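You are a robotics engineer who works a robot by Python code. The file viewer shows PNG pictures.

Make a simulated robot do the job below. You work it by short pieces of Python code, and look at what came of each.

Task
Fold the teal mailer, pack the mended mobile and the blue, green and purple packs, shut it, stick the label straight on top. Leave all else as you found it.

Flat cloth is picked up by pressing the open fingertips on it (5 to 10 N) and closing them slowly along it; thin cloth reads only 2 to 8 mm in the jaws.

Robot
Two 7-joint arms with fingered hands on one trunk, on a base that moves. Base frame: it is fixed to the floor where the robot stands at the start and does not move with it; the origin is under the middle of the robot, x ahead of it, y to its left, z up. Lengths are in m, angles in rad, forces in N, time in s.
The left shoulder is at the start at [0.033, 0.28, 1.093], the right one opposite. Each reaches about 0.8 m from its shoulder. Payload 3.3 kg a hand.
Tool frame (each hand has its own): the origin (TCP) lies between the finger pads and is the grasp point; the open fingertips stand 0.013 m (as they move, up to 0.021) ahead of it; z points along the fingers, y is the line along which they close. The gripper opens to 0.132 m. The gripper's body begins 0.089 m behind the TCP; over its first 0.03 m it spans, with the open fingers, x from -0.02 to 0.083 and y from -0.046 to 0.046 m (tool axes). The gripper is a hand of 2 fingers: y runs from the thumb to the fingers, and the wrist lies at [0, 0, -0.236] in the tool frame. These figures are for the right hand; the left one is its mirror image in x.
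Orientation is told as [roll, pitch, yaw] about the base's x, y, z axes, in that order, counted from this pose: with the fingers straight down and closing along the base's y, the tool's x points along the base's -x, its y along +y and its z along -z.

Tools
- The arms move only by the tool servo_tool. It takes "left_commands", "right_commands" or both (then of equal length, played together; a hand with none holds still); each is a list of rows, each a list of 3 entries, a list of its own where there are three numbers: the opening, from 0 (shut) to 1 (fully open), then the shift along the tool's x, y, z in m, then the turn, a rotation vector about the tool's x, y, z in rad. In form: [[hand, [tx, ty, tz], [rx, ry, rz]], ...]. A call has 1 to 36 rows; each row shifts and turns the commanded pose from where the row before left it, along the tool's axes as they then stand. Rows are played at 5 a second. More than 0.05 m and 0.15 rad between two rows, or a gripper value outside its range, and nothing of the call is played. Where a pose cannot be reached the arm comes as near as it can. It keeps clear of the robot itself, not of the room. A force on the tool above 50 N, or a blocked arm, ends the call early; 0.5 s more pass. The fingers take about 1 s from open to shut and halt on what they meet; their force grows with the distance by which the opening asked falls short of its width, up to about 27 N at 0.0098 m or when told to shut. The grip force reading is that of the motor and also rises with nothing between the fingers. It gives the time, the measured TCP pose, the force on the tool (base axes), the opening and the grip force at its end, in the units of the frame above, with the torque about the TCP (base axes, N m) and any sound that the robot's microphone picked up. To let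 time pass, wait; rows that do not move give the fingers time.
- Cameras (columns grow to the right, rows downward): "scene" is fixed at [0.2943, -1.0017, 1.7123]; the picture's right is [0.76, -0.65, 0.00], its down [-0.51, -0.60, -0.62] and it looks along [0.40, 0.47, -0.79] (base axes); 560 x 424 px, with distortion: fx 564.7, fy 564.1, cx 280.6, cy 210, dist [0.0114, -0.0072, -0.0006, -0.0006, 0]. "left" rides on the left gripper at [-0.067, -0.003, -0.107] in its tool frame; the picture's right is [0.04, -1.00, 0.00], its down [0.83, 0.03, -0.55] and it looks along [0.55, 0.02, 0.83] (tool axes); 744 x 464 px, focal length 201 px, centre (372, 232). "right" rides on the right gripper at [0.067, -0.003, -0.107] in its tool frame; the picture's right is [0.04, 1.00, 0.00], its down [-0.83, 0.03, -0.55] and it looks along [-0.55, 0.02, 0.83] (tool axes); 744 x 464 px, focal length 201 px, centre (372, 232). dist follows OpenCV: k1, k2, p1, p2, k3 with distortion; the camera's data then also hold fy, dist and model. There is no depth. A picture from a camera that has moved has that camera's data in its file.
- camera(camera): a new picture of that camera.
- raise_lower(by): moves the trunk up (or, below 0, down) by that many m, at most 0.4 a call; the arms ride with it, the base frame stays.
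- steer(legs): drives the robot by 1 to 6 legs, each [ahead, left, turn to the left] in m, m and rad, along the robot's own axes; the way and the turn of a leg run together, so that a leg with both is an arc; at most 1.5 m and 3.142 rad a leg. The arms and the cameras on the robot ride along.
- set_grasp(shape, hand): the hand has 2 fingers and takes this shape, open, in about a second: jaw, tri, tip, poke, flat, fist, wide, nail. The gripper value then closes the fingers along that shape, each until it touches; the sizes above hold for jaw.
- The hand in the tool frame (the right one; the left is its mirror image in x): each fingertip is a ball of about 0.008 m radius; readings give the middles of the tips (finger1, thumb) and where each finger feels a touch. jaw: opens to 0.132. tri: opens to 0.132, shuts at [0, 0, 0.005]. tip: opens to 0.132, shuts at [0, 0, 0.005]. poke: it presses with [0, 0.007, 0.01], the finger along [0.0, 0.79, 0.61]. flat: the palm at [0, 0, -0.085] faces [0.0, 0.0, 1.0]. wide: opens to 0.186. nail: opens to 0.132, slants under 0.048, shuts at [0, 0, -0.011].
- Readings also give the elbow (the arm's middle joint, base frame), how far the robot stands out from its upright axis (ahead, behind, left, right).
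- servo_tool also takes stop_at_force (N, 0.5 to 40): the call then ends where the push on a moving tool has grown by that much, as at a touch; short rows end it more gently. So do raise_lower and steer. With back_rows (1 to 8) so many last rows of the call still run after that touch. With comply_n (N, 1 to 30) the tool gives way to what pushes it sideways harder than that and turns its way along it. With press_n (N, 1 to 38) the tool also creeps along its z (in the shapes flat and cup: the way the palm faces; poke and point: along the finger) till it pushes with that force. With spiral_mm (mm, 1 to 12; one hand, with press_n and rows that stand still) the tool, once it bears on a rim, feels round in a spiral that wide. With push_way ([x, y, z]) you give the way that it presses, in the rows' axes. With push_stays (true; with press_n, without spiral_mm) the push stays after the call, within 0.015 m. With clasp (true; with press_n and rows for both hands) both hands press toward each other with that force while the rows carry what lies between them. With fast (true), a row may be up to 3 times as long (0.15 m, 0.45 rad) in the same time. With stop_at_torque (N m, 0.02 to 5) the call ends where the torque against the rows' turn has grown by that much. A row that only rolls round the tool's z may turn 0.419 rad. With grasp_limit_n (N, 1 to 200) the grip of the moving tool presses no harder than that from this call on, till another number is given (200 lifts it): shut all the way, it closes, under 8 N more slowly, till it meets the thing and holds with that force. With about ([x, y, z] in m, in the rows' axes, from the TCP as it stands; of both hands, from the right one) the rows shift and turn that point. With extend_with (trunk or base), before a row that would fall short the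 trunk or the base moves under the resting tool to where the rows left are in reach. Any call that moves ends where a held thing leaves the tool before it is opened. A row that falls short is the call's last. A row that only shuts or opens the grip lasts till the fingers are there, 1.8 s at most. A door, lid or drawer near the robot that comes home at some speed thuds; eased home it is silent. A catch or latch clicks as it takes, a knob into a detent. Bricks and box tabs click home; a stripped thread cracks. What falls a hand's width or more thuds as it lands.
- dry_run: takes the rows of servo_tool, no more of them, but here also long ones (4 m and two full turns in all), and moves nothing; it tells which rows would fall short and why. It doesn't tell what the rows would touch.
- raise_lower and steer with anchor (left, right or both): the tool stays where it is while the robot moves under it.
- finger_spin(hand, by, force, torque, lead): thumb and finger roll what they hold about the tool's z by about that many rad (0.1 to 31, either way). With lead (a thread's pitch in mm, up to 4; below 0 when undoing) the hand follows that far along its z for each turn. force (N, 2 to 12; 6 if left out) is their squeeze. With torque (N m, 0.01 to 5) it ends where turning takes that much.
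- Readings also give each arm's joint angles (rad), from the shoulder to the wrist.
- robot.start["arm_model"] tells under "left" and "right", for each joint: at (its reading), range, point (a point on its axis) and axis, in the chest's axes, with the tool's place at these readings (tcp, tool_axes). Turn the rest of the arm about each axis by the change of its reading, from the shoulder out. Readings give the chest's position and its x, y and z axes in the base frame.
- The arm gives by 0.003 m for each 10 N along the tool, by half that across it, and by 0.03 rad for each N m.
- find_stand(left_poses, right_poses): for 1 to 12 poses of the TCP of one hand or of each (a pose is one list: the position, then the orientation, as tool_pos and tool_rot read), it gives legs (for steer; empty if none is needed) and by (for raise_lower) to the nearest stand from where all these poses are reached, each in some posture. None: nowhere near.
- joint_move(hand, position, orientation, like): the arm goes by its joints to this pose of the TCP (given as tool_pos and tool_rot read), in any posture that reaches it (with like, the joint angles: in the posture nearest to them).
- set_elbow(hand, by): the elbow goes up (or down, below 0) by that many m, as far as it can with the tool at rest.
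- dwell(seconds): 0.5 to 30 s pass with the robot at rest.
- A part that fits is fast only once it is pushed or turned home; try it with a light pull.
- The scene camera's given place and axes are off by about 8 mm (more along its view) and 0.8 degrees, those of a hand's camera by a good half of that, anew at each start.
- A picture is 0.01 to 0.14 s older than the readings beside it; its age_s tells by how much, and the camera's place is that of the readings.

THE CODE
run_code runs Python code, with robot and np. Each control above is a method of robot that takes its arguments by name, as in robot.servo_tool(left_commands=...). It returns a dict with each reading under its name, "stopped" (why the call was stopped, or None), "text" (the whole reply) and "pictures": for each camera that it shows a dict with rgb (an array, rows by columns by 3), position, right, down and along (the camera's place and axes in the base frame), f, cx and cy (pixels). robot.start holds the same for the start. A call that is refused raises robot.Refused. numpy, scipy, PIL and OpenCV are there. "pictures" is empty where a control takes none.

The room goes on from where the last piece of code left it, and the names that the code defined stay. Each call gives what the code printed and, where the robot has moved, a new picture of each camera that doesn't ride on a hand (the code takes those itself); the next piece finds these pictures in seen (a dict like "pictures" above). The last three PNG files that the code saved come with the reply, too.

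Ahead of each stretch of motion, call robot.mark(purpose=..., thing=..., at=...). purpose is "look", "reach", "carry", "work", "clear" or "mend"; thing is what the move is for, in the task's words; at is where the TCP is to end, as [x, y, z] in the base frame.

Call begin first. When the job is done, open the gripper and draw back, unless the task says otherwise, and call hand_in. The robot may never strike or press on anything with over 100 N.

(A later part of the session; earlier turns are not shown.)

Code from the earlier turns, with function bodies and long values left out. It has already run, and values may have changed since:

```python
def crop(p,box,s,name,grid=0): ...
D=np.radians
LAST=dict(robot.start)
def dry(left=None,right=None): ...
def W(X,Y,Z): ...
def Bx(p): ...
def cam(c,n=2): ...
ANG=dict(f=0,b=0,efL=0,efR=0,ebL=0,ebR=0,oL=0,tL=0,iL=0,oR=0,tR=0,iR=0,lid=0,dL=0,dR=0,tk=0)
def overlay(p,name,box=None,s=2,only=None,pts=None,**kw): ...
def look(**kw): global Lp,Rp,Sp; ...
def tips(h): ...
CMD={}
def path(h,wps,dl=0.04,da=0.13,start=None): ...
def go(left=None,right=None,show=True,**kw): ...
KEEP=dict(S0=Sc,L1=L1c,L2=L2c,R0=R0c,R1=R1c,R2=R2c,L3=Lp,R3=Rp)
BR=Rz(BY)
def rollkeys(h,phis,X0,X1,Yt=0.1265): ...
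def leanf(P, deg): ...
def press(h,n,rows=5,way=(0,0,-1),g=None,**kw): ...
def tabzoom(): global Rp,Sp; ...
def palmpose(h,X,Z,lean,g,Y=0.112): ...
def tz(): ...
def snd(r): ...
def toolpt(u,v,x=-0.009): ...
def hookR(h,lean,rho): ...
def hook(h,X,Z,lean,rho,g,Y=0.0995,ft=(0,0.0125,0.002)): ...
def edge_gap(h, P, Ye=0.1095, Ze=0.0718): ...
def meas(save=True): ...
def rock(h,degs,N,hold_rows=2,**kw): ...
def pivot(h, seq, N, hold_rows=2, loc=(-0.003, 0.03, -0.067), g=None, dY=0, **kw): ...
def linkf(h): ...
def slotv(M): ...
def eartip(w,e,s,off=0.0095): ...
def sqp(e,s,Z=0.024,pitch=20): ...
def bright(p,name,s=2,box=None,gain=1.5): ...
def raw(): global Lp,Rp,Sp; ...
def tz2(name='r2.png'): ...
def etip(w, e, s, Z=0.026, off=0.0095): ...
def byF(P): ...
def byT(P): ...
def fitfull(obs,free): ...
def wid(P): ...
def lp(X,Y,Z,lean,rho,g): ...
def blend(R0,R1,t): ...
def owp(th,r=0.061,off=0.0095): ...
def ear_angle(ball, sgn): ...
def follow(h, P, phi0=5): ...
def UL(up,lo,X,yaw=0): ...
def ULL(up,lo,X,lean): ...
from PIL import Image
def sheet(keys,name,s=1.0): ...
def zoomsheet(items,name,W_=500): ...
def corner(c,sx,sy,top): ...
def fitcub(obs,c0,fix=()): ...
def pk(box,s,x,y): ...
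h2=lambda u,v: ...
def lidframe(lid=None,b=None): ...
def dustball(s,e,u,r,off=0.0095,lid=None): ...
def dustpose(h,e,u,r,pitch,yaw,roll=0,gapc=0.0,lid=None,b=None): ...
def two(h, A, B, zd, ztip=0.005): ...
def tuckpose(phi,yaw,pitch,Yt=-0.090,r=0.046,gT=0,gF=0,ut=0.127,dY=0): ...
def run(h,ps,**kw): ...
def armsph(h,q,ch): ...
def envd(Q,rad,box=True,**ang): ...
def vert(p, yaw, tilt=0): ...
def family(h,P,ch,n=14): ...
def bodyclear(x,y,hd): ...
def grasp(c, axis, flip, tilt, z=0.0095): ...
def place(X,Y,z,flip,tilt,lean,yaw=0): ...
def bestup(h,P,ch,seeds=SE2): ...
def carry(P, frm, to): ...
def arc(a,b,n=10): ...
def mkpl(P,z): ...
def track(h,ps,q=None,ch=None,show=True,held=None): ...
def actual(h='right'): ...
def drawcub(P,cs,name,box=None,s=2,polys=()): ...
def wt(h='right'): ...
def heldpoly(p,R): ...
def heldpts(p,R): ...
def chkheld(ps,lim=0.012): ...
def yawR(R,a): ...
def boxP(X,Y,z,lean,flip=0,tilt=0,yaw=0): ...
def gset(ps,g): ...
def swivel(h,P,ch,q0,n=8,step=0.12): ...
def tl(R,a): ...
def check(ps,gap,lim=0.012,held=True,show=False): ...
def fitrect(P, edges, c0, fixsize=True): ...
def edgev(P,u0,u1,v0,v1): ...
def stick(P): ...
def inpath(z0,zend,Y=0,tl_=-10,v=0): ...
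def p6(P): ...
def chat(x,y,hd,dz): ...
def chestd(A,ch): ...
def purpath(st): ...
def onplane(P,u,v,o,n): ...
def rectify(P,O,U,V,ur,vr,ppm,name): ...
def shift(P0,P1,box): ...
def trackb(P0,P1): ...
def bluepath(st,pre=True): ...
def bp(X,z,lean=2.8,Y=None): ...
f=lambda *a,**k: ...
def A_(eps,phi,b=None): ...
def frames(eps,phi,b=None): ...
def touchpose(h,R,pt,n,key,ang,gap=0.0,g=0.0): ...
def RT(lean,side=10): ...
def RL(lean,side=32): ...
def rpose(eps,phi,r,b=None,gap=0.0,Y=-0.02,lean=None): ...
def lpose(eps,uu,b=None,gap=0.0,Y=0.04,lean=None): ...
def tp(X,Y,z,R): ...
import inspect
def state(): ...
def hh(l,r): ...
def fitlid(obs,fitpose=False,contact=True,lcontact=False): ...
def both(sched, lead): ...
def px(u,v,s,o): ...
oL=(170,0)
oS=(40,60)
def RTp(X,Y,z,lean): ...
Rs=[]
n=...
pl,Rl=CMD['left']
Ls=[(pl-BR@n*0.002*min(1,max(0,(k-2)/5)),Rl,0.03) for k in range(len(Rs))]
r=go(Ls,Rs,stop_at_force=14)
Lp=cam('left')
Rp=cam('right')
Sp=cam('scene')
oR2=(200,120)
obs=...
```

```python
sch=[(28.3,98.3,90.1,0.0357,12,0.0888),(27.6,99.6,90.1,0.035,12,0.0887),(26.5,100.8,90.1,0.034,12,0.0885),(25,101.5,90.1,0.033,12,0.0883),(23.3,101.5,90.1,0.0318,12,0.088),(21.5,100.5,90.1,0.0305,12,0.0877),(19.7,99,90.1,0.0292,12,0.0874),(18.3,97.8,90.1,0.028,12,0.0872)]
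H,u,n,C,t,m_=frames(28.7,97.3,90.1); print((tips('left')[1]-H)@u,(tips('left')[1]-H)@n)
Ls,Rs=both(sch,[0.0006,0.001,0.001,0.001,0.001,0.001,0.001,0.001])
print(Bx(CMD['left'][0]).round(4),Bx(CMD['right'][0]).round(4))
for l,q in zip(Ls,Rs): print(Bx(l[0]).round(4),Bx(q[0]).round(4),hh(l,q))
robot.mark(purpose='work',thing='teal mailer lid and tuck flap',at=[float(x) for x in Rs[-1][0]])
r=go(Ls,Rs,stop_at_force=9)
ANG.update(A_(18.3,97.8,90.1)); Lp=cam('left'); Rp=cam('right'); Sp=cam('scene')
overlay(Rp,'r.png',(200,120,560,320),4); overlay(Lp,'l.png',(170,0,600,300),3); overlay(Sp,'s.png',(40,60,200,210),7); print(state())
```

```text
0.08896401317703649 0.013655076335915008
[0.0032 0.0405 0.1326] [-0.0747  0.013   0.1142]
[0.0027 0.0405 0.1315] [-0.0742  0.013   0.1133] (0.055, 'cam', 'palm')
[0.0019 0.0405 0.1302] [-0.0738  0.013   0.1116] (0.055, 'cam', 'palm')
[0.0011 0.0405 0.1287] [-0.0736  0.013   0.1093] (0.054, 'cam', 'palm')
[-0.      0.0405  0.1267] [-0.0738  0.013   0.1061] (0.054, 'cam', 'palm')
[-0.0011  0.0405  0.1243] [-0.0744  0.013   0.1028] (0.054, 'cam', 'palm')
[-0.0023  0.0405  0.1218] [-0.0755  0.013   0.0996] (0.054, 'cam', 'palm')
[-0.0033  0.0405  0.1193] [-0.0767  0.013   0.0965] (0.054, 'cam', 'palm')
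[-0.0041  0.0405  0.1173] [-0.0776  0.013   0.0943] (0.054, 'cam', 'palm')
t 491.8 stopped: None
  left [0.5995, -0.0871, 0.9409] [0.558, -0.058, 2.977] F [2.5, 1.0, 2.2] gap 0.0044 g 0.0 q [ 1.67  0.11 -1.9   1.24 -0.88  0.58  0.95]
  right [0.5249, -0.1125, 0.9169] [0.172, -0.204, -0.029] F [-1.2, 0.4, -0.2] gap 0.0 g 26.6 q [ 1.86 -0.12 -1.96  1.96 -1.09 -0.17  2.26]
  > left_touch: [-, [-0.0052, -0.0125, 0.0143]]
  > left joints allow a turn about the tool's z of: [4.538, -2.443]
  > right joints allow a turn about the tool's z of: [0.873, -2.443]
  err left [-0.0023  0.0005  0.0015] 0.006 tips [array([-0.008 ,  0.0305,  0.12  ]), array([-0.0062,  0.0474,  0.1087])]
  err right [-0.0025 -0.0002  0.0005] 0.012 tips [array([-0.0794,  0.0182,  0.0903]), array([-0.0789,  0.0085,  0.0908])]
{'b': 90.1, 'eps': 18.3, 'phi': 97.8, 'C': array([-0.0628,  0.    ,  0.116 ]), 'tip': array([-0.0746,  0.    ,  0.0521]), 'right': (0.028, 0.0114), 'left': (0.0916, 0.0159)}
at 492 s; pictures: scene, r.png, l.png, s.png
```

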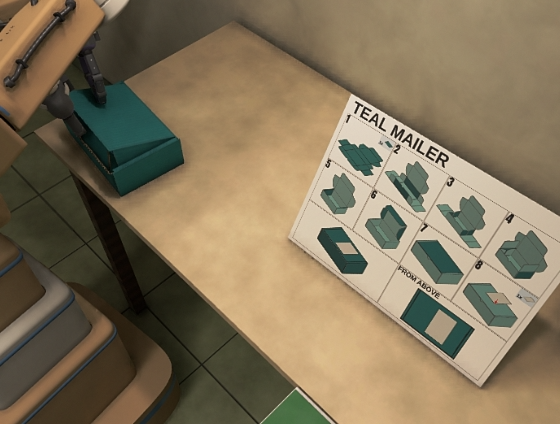

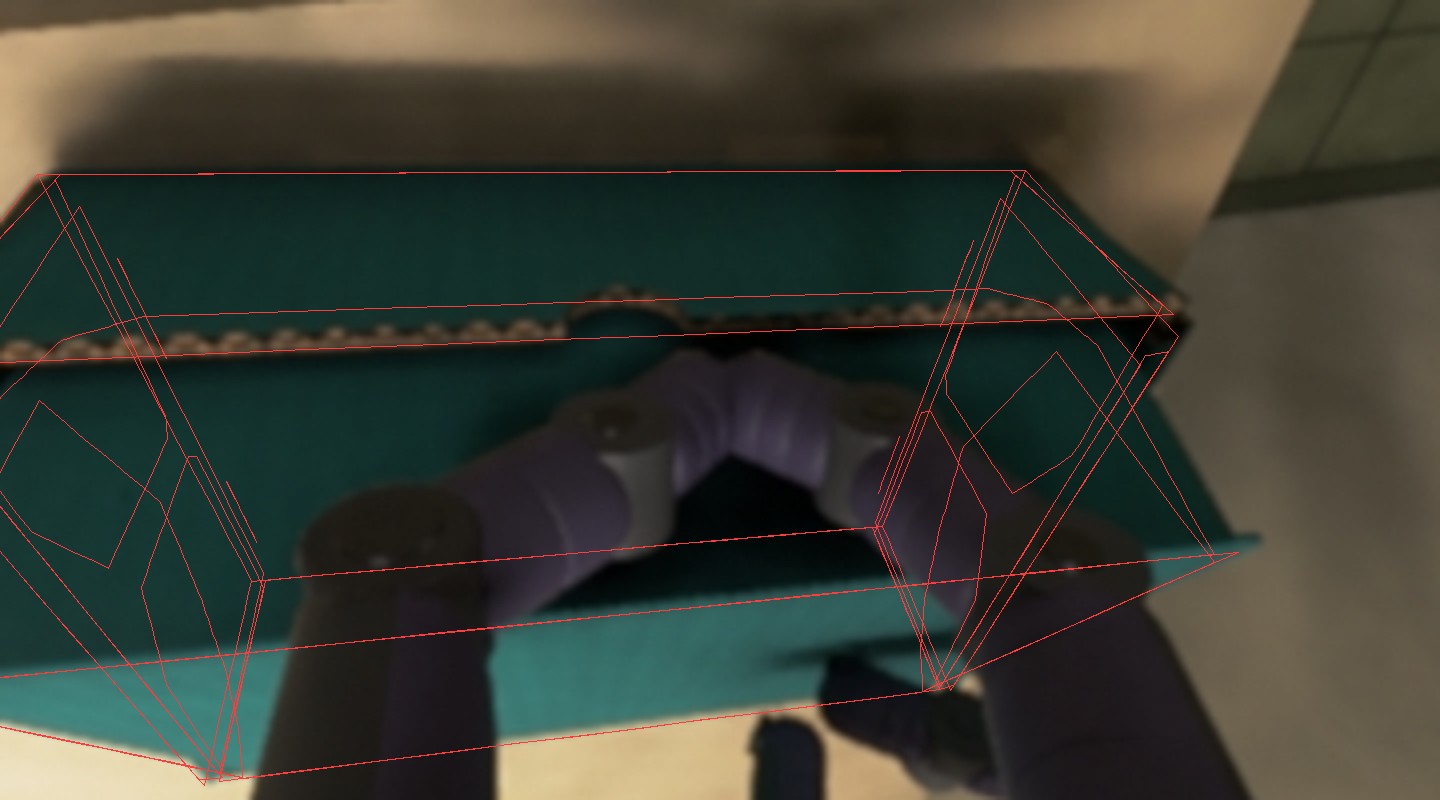

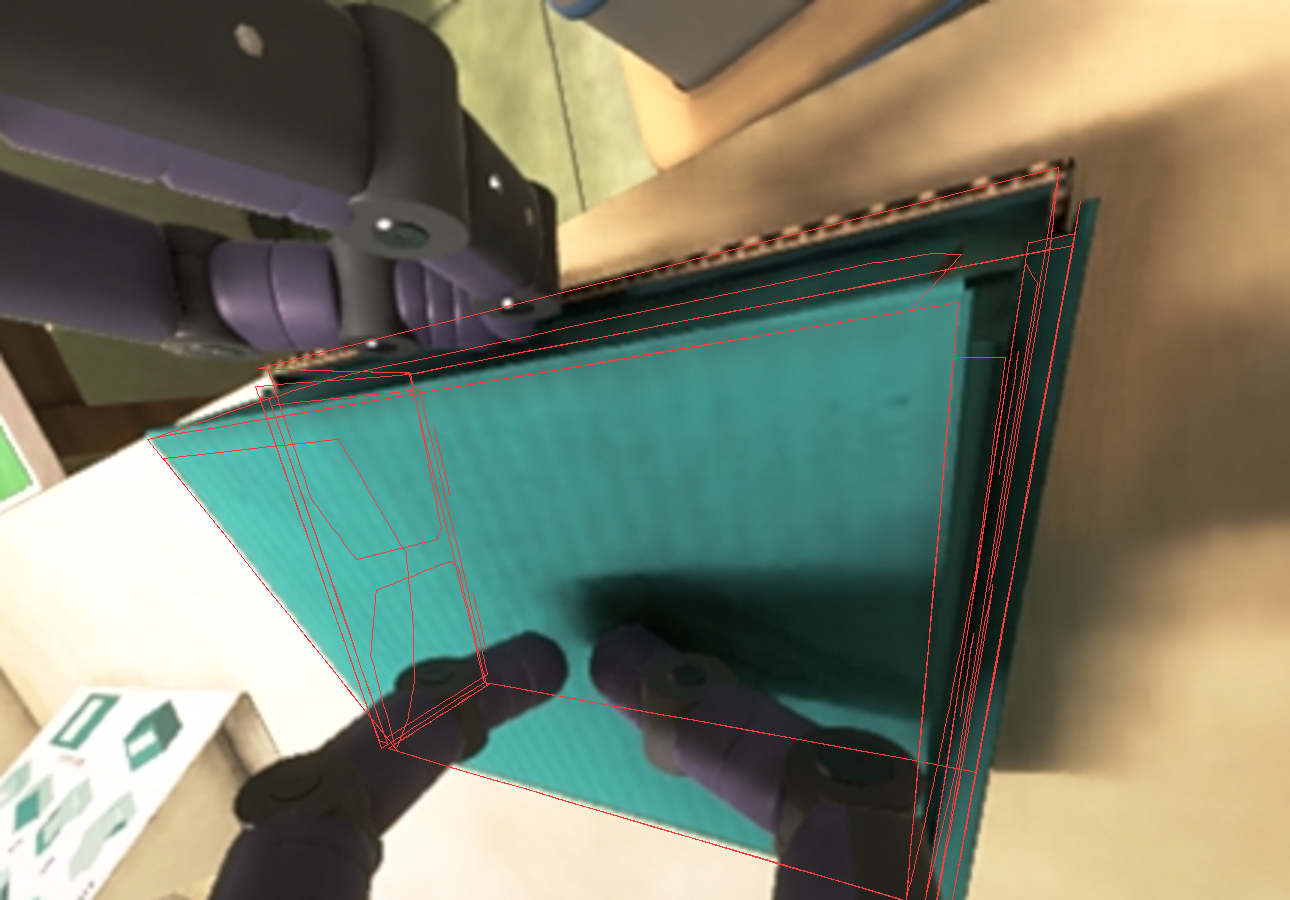

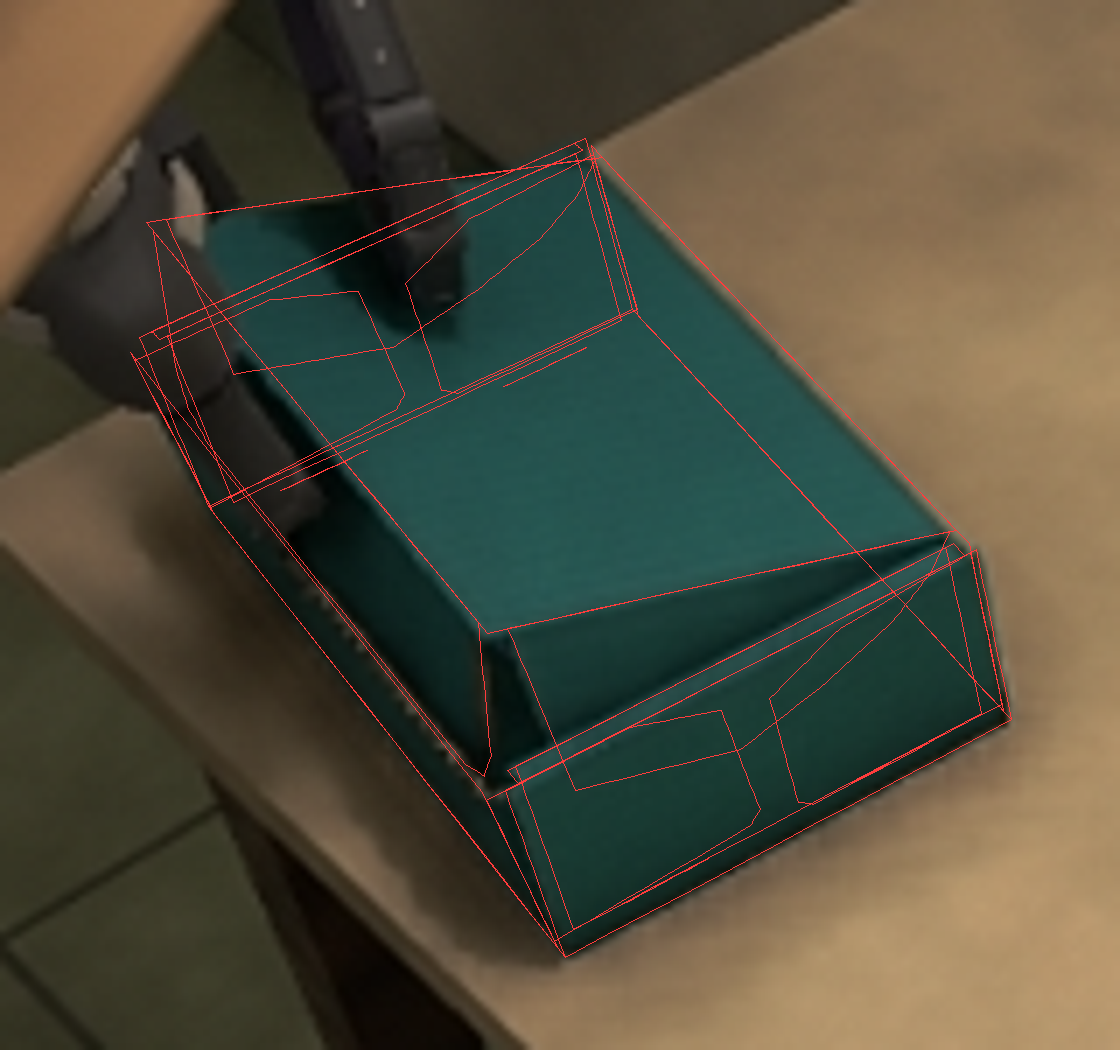

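```python
pl,Rl=CMD['left']; H0,u0,n0,*_=frames(18.3,97.8,90.1); ql=tips('left')[1]; uu=(ql-H0)@u0; nl=(ql-H0)@n0; print(uu,nl)
Ls=[]
for e in (18.3,17.6,16.3,14.5,12.3,10,7.7,5.5,3.5,2):
    H,u,n,*_=frames(e,90,90.1); tl=H+(uu-0.009*D(18.3-e))*u+nl*n; tl[1]=ql[1]; Ls.append((pl+BR@(tl-ql),Rl,0.03))
Rs=path('right',[(*RTp(-0.086,0.013,0.092,11.5),1),(*RTp(-0.095,0.010,0.102,10),2),(*RTp(-0.099,-0.005,0.128,8),3),(*RTp(-0.095,-0.04,0.165,6),4)])
print([hh(l,q)[0] for l,q in zip(Ls,Rs)])
r=dry(Ls,Rs)
if 'every row' in r['text']:
    robot.mark(purpose='work',thing='teal mailer lid',at=[float(x) for x in Ls[-1][0]])
    r=go(Ls,Rs)
    p0=CMD['left'][0]
    r=go(left=[(p0+np.array([0,0,-0.002*k]),Rl,0.03) for k in range(1,9)],stop_at_force=7)
    print(LAST.get('sound'),r['text'][-400:])
    ANG.update(A_(0,90,90)); look(); print(state())
```

```text
0.0889710716434088 0.01081060317418467
[0.059, 0.061, 0.062, 0.061, 0.061, 0.062, 0.067, 0.074, 0.082, 0.087]
DRY 10 every row is in reach
left fingertips at the last pose, as now bent (base frame): [[0.595, -0.098, 0.916], [0.597, -0.08, 0.905]]
right fingertips at the last pose, as now bent (base frame): [[0.508, -0.16, 0.988], [0.508, -0.17, 0.988]]
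t 494.3 stopped: None
  left [0.5958, -0.087, 0.9153] [0.558, -0.057, 2.977] F [1.2, 0.2, 2.4] gap 0.0046 g 0.0 q [ 1.62  0.11 -1.91  1.23 -0.85  0.55  0.93]
  right [0.5074, -0.1646, 0.9928] [0.178, -0.104, -0.031] F [0.4, -0.3, -0.2] gap 0.0 g 27.6 q [ 2.04  0.14 -1.8   2.22 -1.11  0.06  2.31]
  > left_touch: [-, [0.0048, -0.0128, 0.0136]]
  > left joints allow a turn about the tool's z of: [4.363, -2.443]
  > right joints allow a turn about the tool's z of: [0.698, -5.236]
  err left [-0.0011  0.0005  0.0003] 0.007 tips [array([-0.0117,  0.0304,  0.0944]), array([-0.0099,  0.0473,  0.0831])]
  err right [-0.0001  0.0008  0.0014] 0.008 tips [array([-0.0954, -0.0345,  0.1662]), array([-0.0949, -0.0442,  0.1665])]
t 496.0 stopped: stopped in row 6 (left hand): the force on the tool changed by as much as was asked; the commanded pose now lies on the row's line, as far along as the tool got
  left [0.5969, -0.0858, 0.9099] [0.558, -0.057, 2.979] F [-0.1, 0.1, 4.2] gap 0.0031 g 0.0 q [ 1.61  0.11 -1.92  1.22 -0.85  0.55  0.92]
  > left_touch: [-, [0.0048, -0.0126, 0.0143]]
  > left joints allow a turn about the tool's z of: [4.363, -2.443]
  > stopped in row 6 (left hand): the force on the tool changed by as much as was asked; the commanded pose now lies on the row's line, as far along as the tool got
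  err left [0.     0.0017 0.0109] 0.005 tips [array([-0.0107,  0.0317,  0.089 ]), array([-0.0087,  0.0473,  0.0785])]
None  up): [-0.521, 0.24]
robot x, y, heading: [0.2075, -0.1659, 0.201]
stands out: [0.504, 0.309, 0.356, 0.364]
chest position: [0.2154, -0.1607, 1.2382]
chest axes: [[0.9793, 0.2017, -0.0191], [-0.2017, 0.9794, 0.0], [0.0187, 0.0039, 0.9998]]
stopped in row 6 (left hand): the force on the tool changed by as much as was asked; the commanded pose now lies on the row's line, as far along as the tool got
{'b': 90, 'eps': 0, 'phi': 90, 'C': array([-0.07  ,  0.    ,  0.0705]), 'tip': array([-0.07  ,  0.    ,  0.0055]), 'right': (-0.0954, 0.0246), 'left': (0.0847, 0.0132)}
at 496 s; pictures: scene, l.png, r.png, s.png
```

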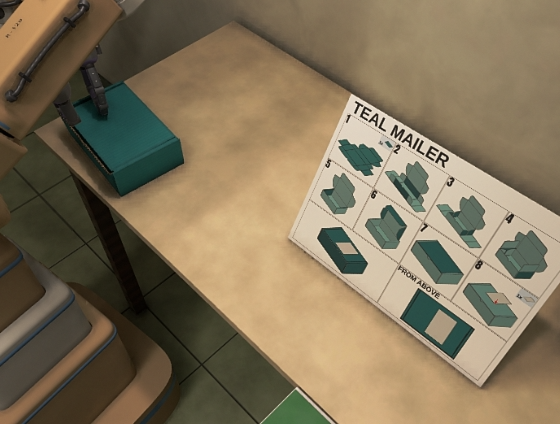

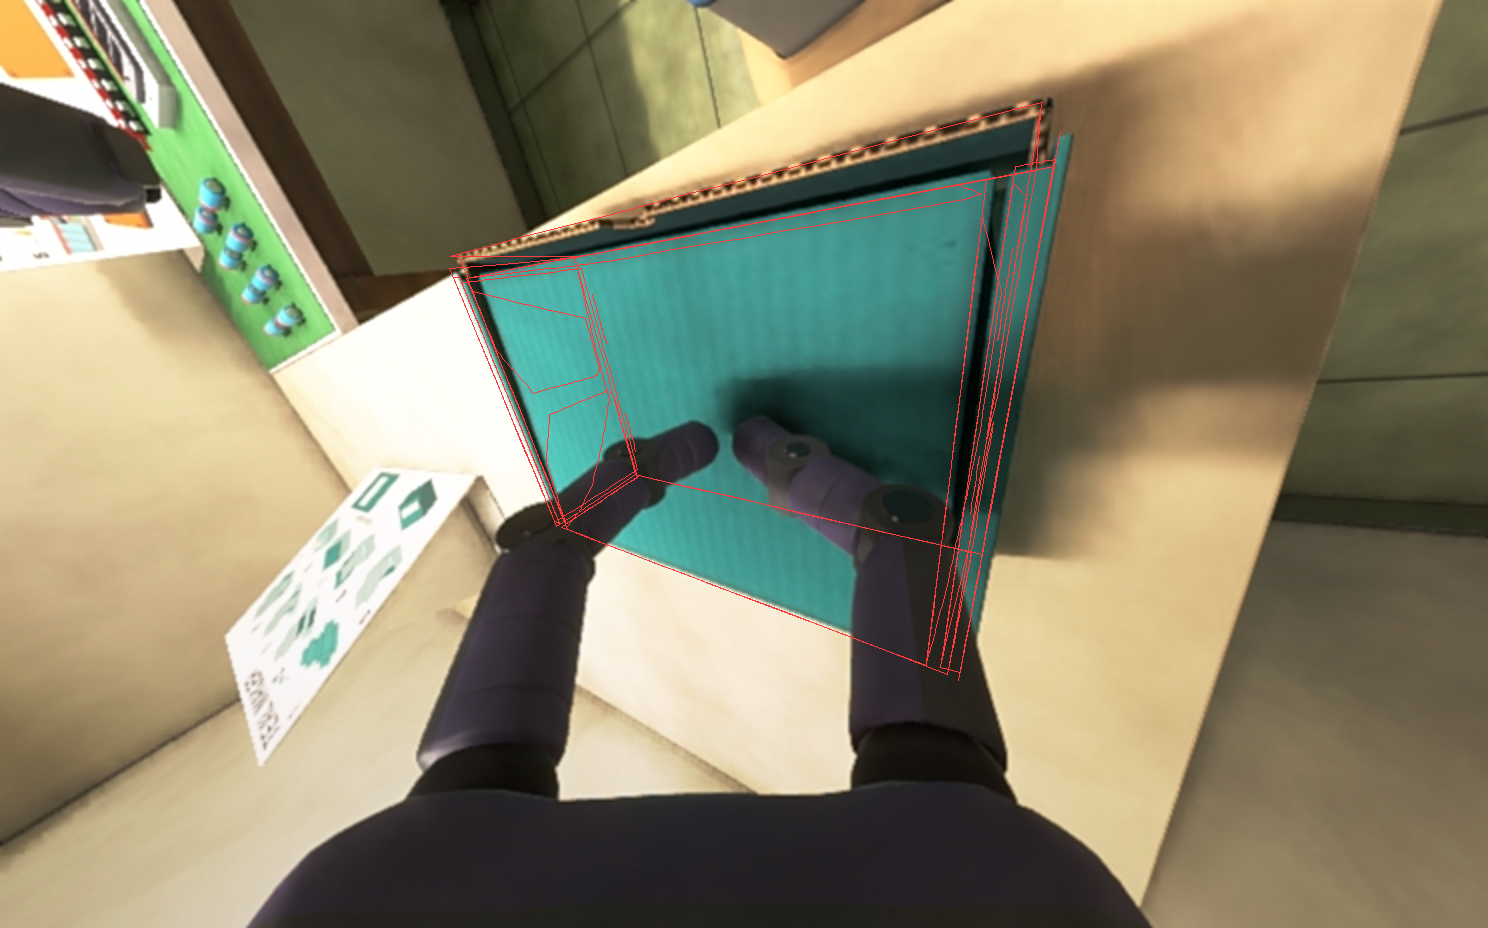

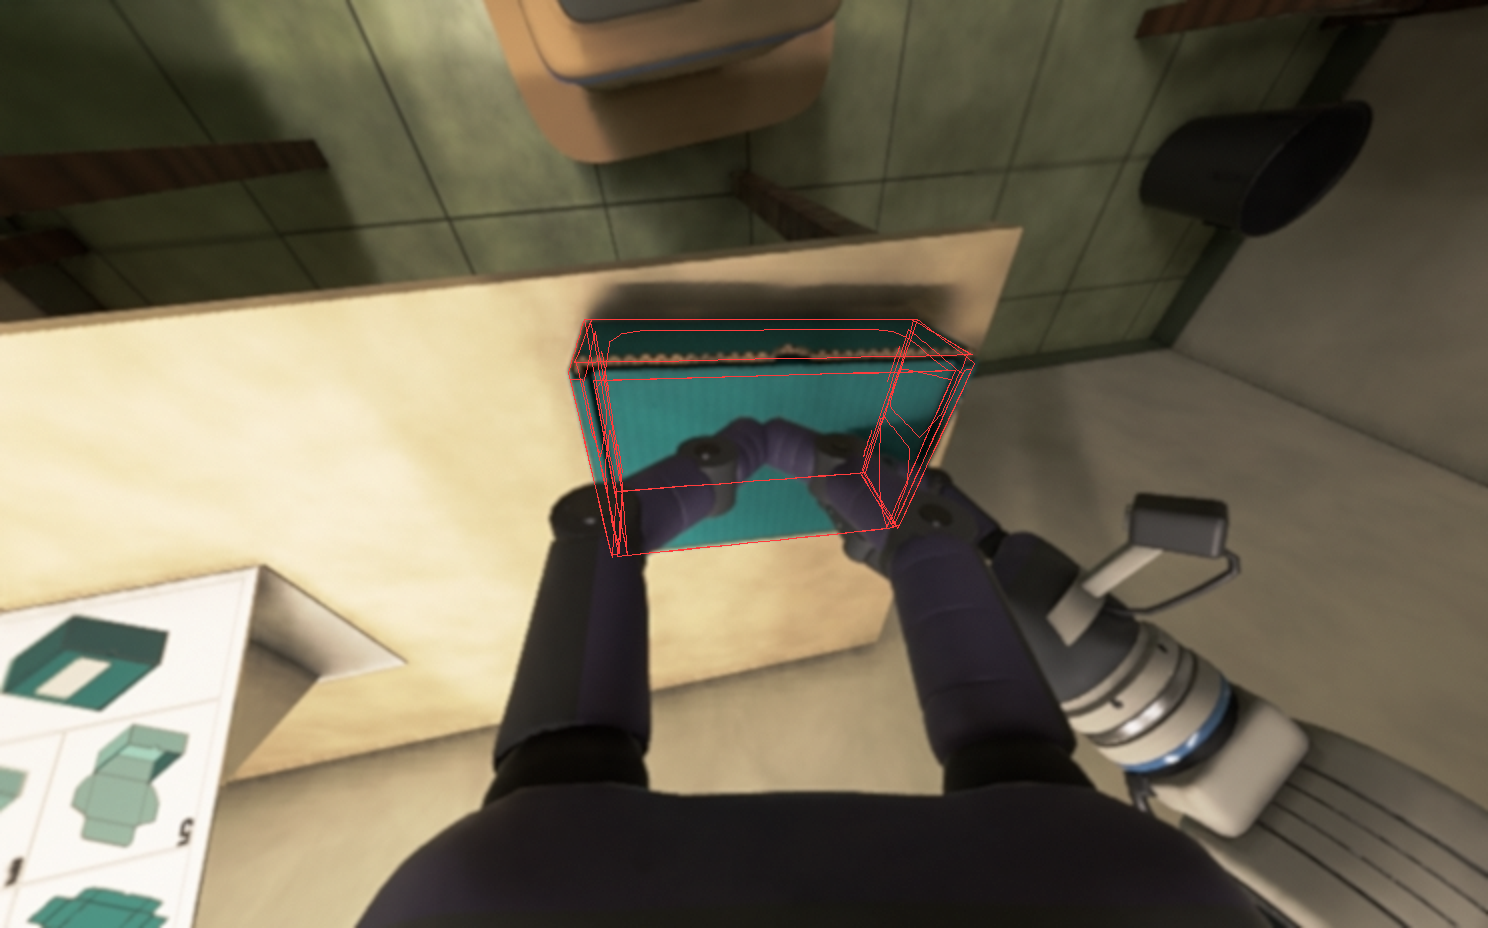

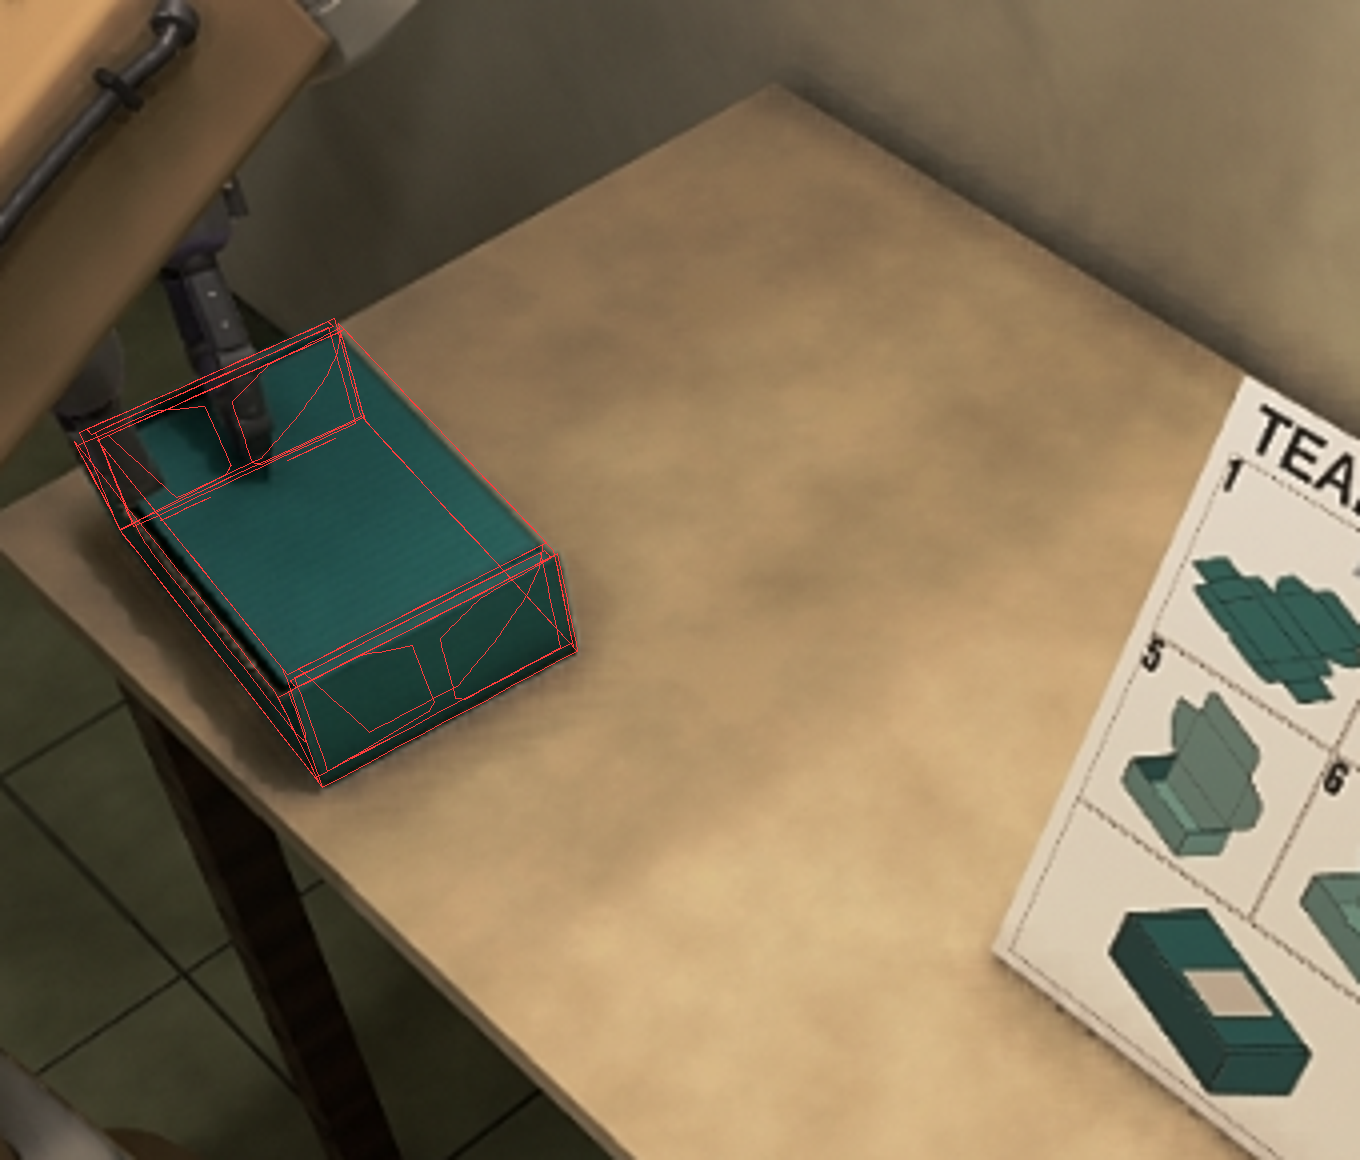

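```python
KEEP['Sclosed']=Sp; KEEP['Rclosed']=Rp
p0,Rl=CMD['left']
Ls=path('left',[(p0+[0,0.0,0.004],Rl,0.03,2),(p0+[0,0.003,0.014],Rl,0.03,2),(p0+[-0.004,0.03,0.05],Rl,0.03,3)])
robot.mark(purpose='clear',thing='teal mailer lid',at=[float(x) for x in Ls[-1][0]])
r=go(left=Ls)
Lp=cam('left'); Rp=cam('right'); Sp=cam('scene')
ANG.update(A_(-1.5,90,91))
overlay(Lp,'l.png',(170,0,600,350),3,only=['lid','f','oL','oR']); 
a=np.hstack([KEEP['Sclosed']['rgb'][60:210,40:200],Sp['rgb'][60:210,40:200]]); Image.fromarray(np.clip(a*1.6,0,255).astype('uint8')).resize((1600,750),Image.BICUBIC).save('s.png')
a=np.hstack([KEEP['Rclosed']['rgb'][140:300,270:500],Rp['rgb'][140:300,270:500]]); Image.fromarray(np.clip(a*1.3,0,255).astype('uint8')).resize((1610,560),Image.BICUBIC).save('r.png')
```

```text
t 497.9 stopped: None
  left [0.5925, -0.0561, 0.9575] [0.559, -0.054, 2.979] F [-0.3, -0.1, -0.3] gap 0.0036 g 0.0 q [ 1.7   0.22 -1.87  1.35 -0.92  0.58  0.93]
  > left joints allow a turn about the tool's z of: [4.363, -2.269]
  err left [-0.0002  0.0008 -0.0011] 0.008 tips [array([-0.0162,  0.0612,  0.1366]), array([-0.0142,  0.0768,  0.1261])]
at 498 s; pictures: scene, l.png, s.png, r.png
```

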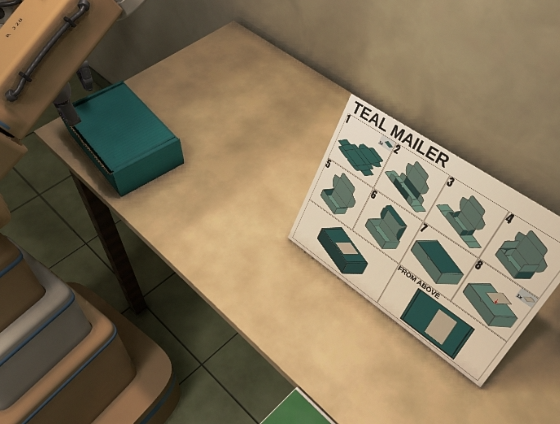

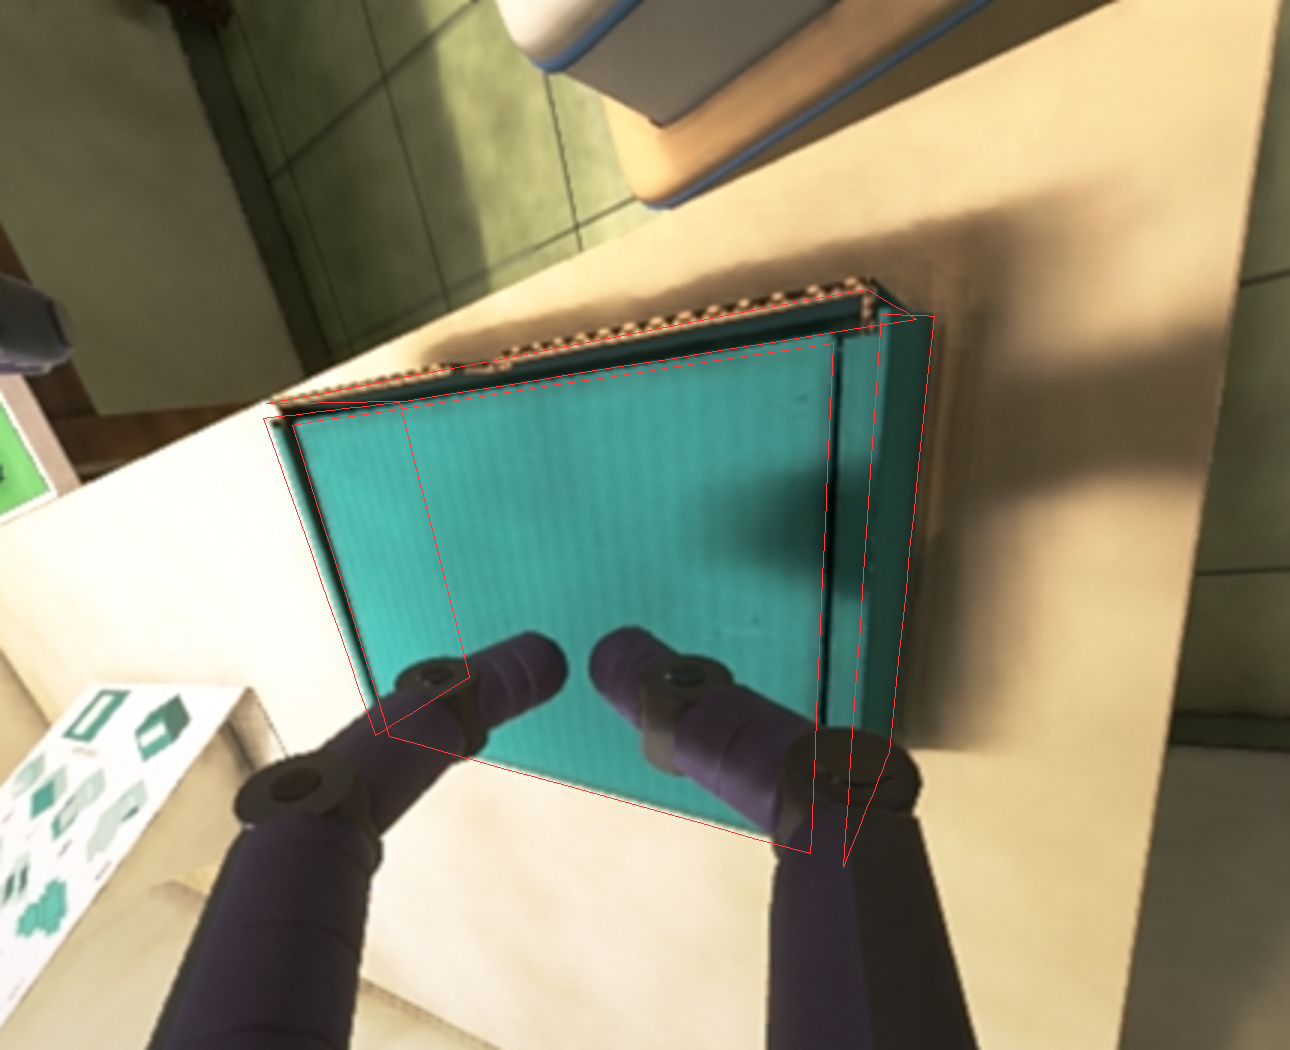

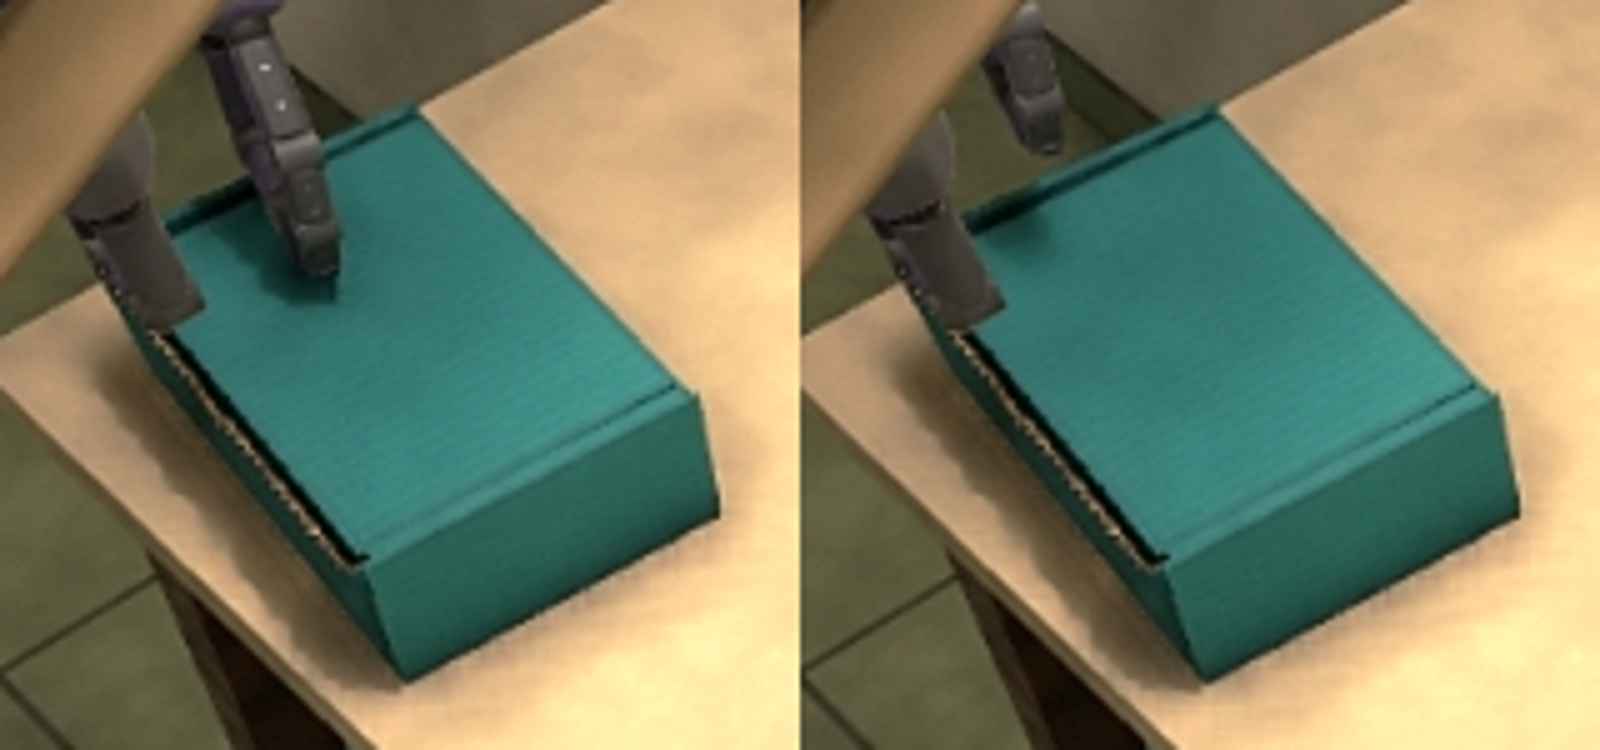

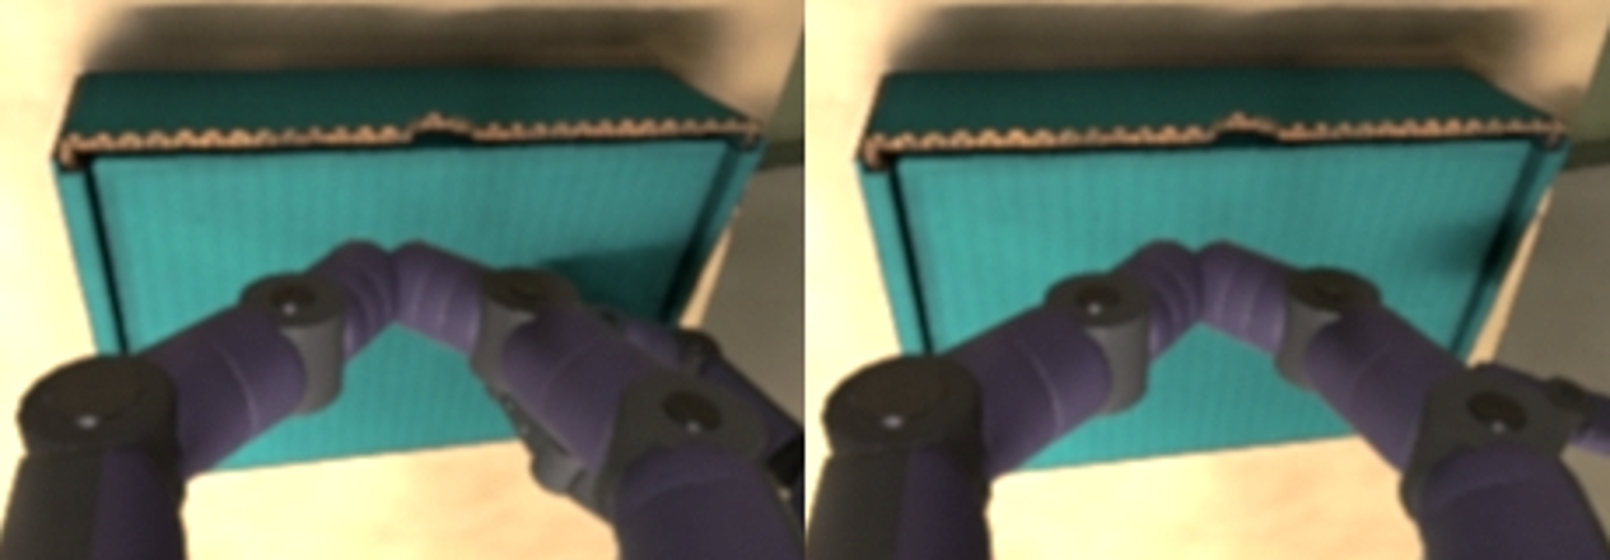

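```python
KEEP['Sc2']=Sp; KEEP['Lc2']=Lp; KEEP['Rc2']=Rp
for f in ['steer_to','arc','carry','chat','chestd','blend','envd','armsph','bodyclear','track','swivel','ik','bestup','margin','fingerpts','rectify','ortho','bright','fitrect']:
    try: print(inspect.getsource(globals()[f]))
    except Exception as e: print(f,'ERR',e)
print({k:(np.round(v['position'],2).tolist()) for k,v in KEEP.items() if isinstance(v,dict) and 'position' in v})
bright(KEEP['R16'],'a.png',2); crop(KEEP['R16'],(40,290,240,430),6,'b.png') if False else bright(KEEP['R16'],'b.png',7,(40,300,220,430)); bright(KEEP['R17'],'c.png',2)
```

```text
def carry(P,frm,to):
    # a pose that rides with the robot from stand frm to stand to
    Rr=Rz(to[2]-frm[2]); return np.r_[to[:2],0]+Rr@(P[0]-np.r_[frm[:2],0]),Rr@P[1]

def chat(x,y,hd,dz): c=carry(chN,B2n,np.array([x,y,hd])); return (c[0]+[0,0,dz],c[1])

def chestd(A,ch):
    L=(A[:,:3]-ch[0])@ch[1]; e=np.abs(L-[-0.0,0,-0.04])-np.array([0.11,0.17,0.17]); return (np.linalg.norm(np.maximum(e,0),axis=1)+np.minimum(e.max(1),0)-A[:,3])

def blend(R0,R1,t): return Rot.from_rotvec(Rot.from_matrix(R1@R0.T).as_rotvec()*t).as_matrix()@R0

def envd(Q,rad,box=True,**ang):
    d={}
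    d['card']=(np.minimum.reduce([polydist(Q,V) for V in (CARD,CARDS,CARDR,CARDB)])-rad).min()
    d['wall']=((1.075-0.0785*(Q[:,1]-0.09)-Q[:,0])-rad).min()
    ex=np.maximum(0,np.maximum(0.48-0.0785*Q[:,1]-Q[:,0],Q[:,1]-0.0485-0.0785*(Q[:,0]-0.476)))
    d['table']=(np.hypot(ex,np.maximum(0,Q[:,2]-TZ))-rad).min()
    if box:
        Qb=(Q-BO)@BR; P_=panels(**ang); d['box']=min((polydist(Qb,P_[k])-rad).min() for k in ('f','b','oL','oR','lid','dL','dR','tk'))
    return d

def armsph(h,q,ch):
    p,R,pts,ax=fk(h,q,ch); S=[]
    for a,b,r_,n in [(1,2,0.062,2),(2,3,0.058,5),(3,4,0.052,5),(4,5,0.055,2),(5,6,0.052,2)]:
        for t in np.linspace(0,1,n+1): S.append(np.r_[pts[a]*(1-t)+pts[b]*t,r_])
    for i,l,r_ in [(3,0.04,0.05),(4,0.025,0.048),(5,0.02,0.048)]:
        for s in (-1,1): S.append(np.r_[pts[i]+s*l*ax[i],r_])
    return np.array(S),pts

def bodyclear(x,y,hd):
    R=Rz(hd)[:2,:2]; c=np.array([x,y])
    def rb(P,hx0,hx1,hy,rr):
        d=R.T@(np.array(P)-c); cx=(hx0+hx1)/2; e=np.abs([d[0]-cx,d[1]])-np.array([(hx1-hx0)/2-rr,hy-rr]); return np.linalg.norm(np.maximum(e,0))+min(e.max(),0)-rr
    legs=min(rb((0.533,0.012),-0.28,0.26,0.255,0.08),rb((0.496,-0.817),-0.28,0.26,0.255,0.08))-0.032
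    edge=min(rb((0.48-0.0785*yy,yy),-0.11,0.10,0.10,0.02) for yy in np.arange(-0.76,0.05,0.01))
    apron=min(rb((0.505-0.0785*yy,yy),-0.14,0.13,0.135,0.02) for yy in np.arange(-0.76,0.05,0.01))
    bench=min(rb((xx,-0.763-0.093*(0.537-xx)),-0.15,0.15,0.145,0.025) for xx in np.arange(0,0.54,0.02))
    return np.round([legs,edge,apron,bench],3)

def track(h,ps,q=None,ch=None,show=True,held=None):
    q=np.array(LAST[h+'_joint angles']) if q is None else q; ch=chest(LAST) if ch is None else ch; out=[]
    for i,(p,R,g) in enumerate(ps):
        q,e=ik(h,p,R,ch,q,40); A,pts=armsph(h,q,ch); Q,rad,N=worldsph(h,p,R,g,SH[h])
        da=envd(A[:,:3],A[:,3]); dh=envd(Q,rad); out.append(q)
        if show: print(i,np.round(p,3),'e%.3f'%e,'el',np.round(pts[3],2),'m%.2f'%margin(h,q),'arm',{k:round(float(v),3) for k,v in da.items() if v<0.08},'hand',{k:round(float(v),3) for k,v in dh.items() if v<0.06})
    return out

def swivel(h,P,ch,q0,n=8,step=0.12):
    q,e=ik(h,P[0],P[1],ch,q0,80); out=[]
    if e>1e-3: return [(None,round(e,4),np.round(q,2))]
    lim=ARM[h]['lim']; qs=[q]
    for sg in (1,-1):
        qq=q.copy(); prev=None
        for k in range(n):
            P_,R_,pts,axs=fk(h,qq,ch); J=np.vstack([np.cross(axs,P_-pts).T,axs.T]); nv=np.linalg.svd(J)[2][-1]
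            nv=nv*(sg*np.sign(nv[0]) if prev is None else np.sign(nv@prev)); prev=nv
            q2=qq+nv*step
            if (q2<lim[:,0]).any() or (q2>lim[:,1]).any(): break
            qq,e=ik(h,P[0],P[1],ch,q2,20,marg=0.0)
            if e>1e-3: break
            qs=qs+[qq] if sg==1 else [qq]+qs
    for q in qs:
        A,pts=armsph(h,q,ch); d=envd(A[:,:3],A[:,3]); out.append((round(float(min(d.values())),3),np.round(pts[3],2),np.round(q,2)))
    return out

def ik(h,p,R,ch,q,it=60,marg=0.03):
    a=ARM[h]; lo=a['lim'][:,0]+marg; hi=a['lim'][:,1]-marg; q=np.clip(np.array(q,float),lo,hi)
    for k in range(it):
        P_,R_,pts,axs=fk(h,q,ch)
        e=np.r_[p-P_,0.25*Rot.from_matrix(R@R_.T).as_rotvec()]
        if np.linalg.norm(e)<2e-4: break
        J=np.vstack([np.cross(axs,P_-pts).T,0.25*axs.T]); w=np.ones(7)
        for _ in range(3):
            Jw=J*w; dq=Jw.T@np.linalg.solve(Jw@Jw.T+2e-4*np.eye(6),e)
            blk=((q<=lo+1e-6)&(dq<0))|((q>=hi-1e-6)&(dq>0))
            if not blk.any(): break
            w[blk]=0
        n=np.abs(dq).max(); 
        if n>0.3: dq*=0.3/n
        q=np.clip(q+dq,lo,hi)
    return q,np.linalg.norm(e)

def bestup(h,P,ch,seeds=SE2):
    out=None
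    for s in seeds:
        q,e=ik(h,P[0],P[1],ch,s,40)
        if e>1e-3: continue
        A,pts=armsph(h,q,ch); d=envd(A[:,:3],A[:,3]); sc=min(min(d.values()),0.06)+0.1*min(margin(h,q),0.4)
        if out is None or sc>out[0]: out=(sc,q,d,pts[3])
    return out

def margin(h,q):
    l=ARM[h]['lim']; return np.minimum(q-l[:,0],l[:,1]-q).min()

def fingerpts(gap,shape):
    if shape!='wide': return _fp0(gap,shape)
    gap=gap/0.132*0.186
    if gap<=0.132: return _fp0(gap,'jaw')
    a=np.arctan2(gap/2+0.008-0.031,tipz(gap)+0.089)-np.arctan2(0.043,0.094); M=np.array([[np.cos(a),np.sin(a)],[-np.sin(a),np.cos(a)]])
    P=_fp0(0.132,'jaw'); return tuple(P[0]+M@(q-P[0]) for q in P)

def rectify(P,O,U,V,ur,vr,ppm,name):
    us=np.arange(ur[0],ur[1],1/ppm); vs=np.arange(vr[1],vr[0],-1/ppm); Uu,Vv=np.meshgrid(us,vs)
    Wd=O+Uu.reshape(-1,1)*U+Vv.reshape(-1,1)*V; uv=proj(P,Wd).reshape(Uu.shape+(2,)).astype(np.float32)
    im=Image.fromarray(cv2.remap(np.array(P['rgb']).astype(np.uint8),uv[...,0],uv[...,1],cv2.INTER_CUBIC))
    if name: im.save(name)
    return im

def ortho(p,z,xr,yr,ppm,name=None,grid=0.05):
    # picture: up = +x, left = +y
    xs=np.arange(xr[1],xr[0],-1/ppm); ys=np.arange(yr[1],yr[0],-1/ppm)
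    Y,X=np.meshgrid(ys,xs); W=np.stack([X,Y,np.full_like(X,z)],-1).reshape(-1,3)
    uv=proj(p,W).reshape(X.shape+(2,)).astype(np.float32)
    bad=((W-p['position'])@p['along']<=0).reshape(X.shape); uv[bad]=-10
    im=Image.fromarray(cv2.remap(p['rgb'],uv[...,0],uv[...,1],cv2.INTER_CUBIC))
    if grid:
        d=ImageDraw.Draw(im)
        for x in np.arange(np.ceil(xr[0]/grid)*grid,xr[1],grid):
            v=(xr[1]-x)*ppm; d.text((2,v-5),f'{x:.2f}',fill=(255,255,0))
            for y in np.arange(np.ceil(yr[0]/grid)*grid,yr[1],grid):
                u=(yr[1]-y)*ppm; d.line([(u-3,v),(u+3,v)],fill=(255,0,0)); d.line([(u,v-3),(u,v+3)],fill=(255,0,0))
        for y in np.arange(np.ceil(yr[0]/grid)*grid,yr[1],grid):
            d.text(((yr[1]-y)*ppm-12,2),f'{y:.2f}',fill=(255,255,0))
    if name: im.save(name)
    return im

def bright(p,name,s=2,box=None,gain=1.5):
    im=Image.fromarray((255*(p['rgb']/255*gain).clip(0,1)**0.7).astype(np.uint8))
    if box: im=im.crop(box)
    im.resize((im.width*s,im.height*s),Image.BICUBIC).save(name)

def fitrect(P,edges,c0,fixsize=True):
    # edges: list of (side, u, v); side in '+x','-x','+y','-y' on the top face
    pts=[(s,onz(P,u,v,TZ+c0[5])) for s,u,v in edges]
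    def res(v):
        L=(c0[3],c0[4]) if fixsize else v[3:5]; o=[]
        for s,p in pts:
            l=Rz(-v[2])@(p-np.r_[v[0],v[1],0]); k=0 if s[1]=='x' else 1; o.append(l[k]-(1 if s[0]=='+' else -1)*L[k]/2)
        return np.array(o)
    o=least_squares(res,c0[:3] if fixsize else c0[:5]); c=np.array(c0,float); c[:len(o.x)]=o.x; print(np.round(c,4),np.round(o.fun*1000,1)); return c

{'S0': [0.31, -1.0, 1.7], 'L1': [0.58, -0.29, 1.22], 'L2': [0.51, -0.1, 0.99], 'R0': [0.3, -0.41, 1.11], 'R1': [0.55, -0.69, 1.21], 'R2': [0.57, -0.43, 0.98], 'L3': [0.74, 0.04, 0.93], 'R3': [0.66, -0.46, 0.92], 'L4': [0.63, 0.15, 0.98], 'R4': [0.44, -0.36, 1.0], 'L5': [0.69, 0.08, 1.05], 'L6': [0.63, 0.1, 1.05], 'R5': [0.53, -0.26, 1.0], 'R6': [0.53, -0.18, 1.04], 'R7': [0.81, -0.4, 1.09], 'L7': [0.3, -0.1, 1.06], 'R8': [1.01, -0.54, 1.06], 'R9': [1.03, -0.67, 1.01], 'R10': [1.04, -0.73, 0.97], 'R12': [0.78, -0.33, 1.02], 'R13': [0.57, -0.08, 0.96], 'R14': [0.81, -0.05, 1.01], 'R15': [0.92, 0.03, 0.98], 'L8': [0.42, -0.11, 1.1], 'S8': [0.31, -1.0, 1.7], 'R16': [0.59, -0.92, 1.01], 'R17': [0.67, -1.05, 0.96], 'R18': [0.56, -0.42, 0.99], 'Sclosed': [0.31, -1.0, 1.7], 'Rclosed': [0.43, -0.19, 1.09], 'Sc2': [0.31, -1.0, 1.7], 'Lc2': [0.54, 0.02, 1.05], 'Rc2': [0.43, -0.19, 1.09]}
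at 498 s; pictures: a.png, b.png, c.png
```

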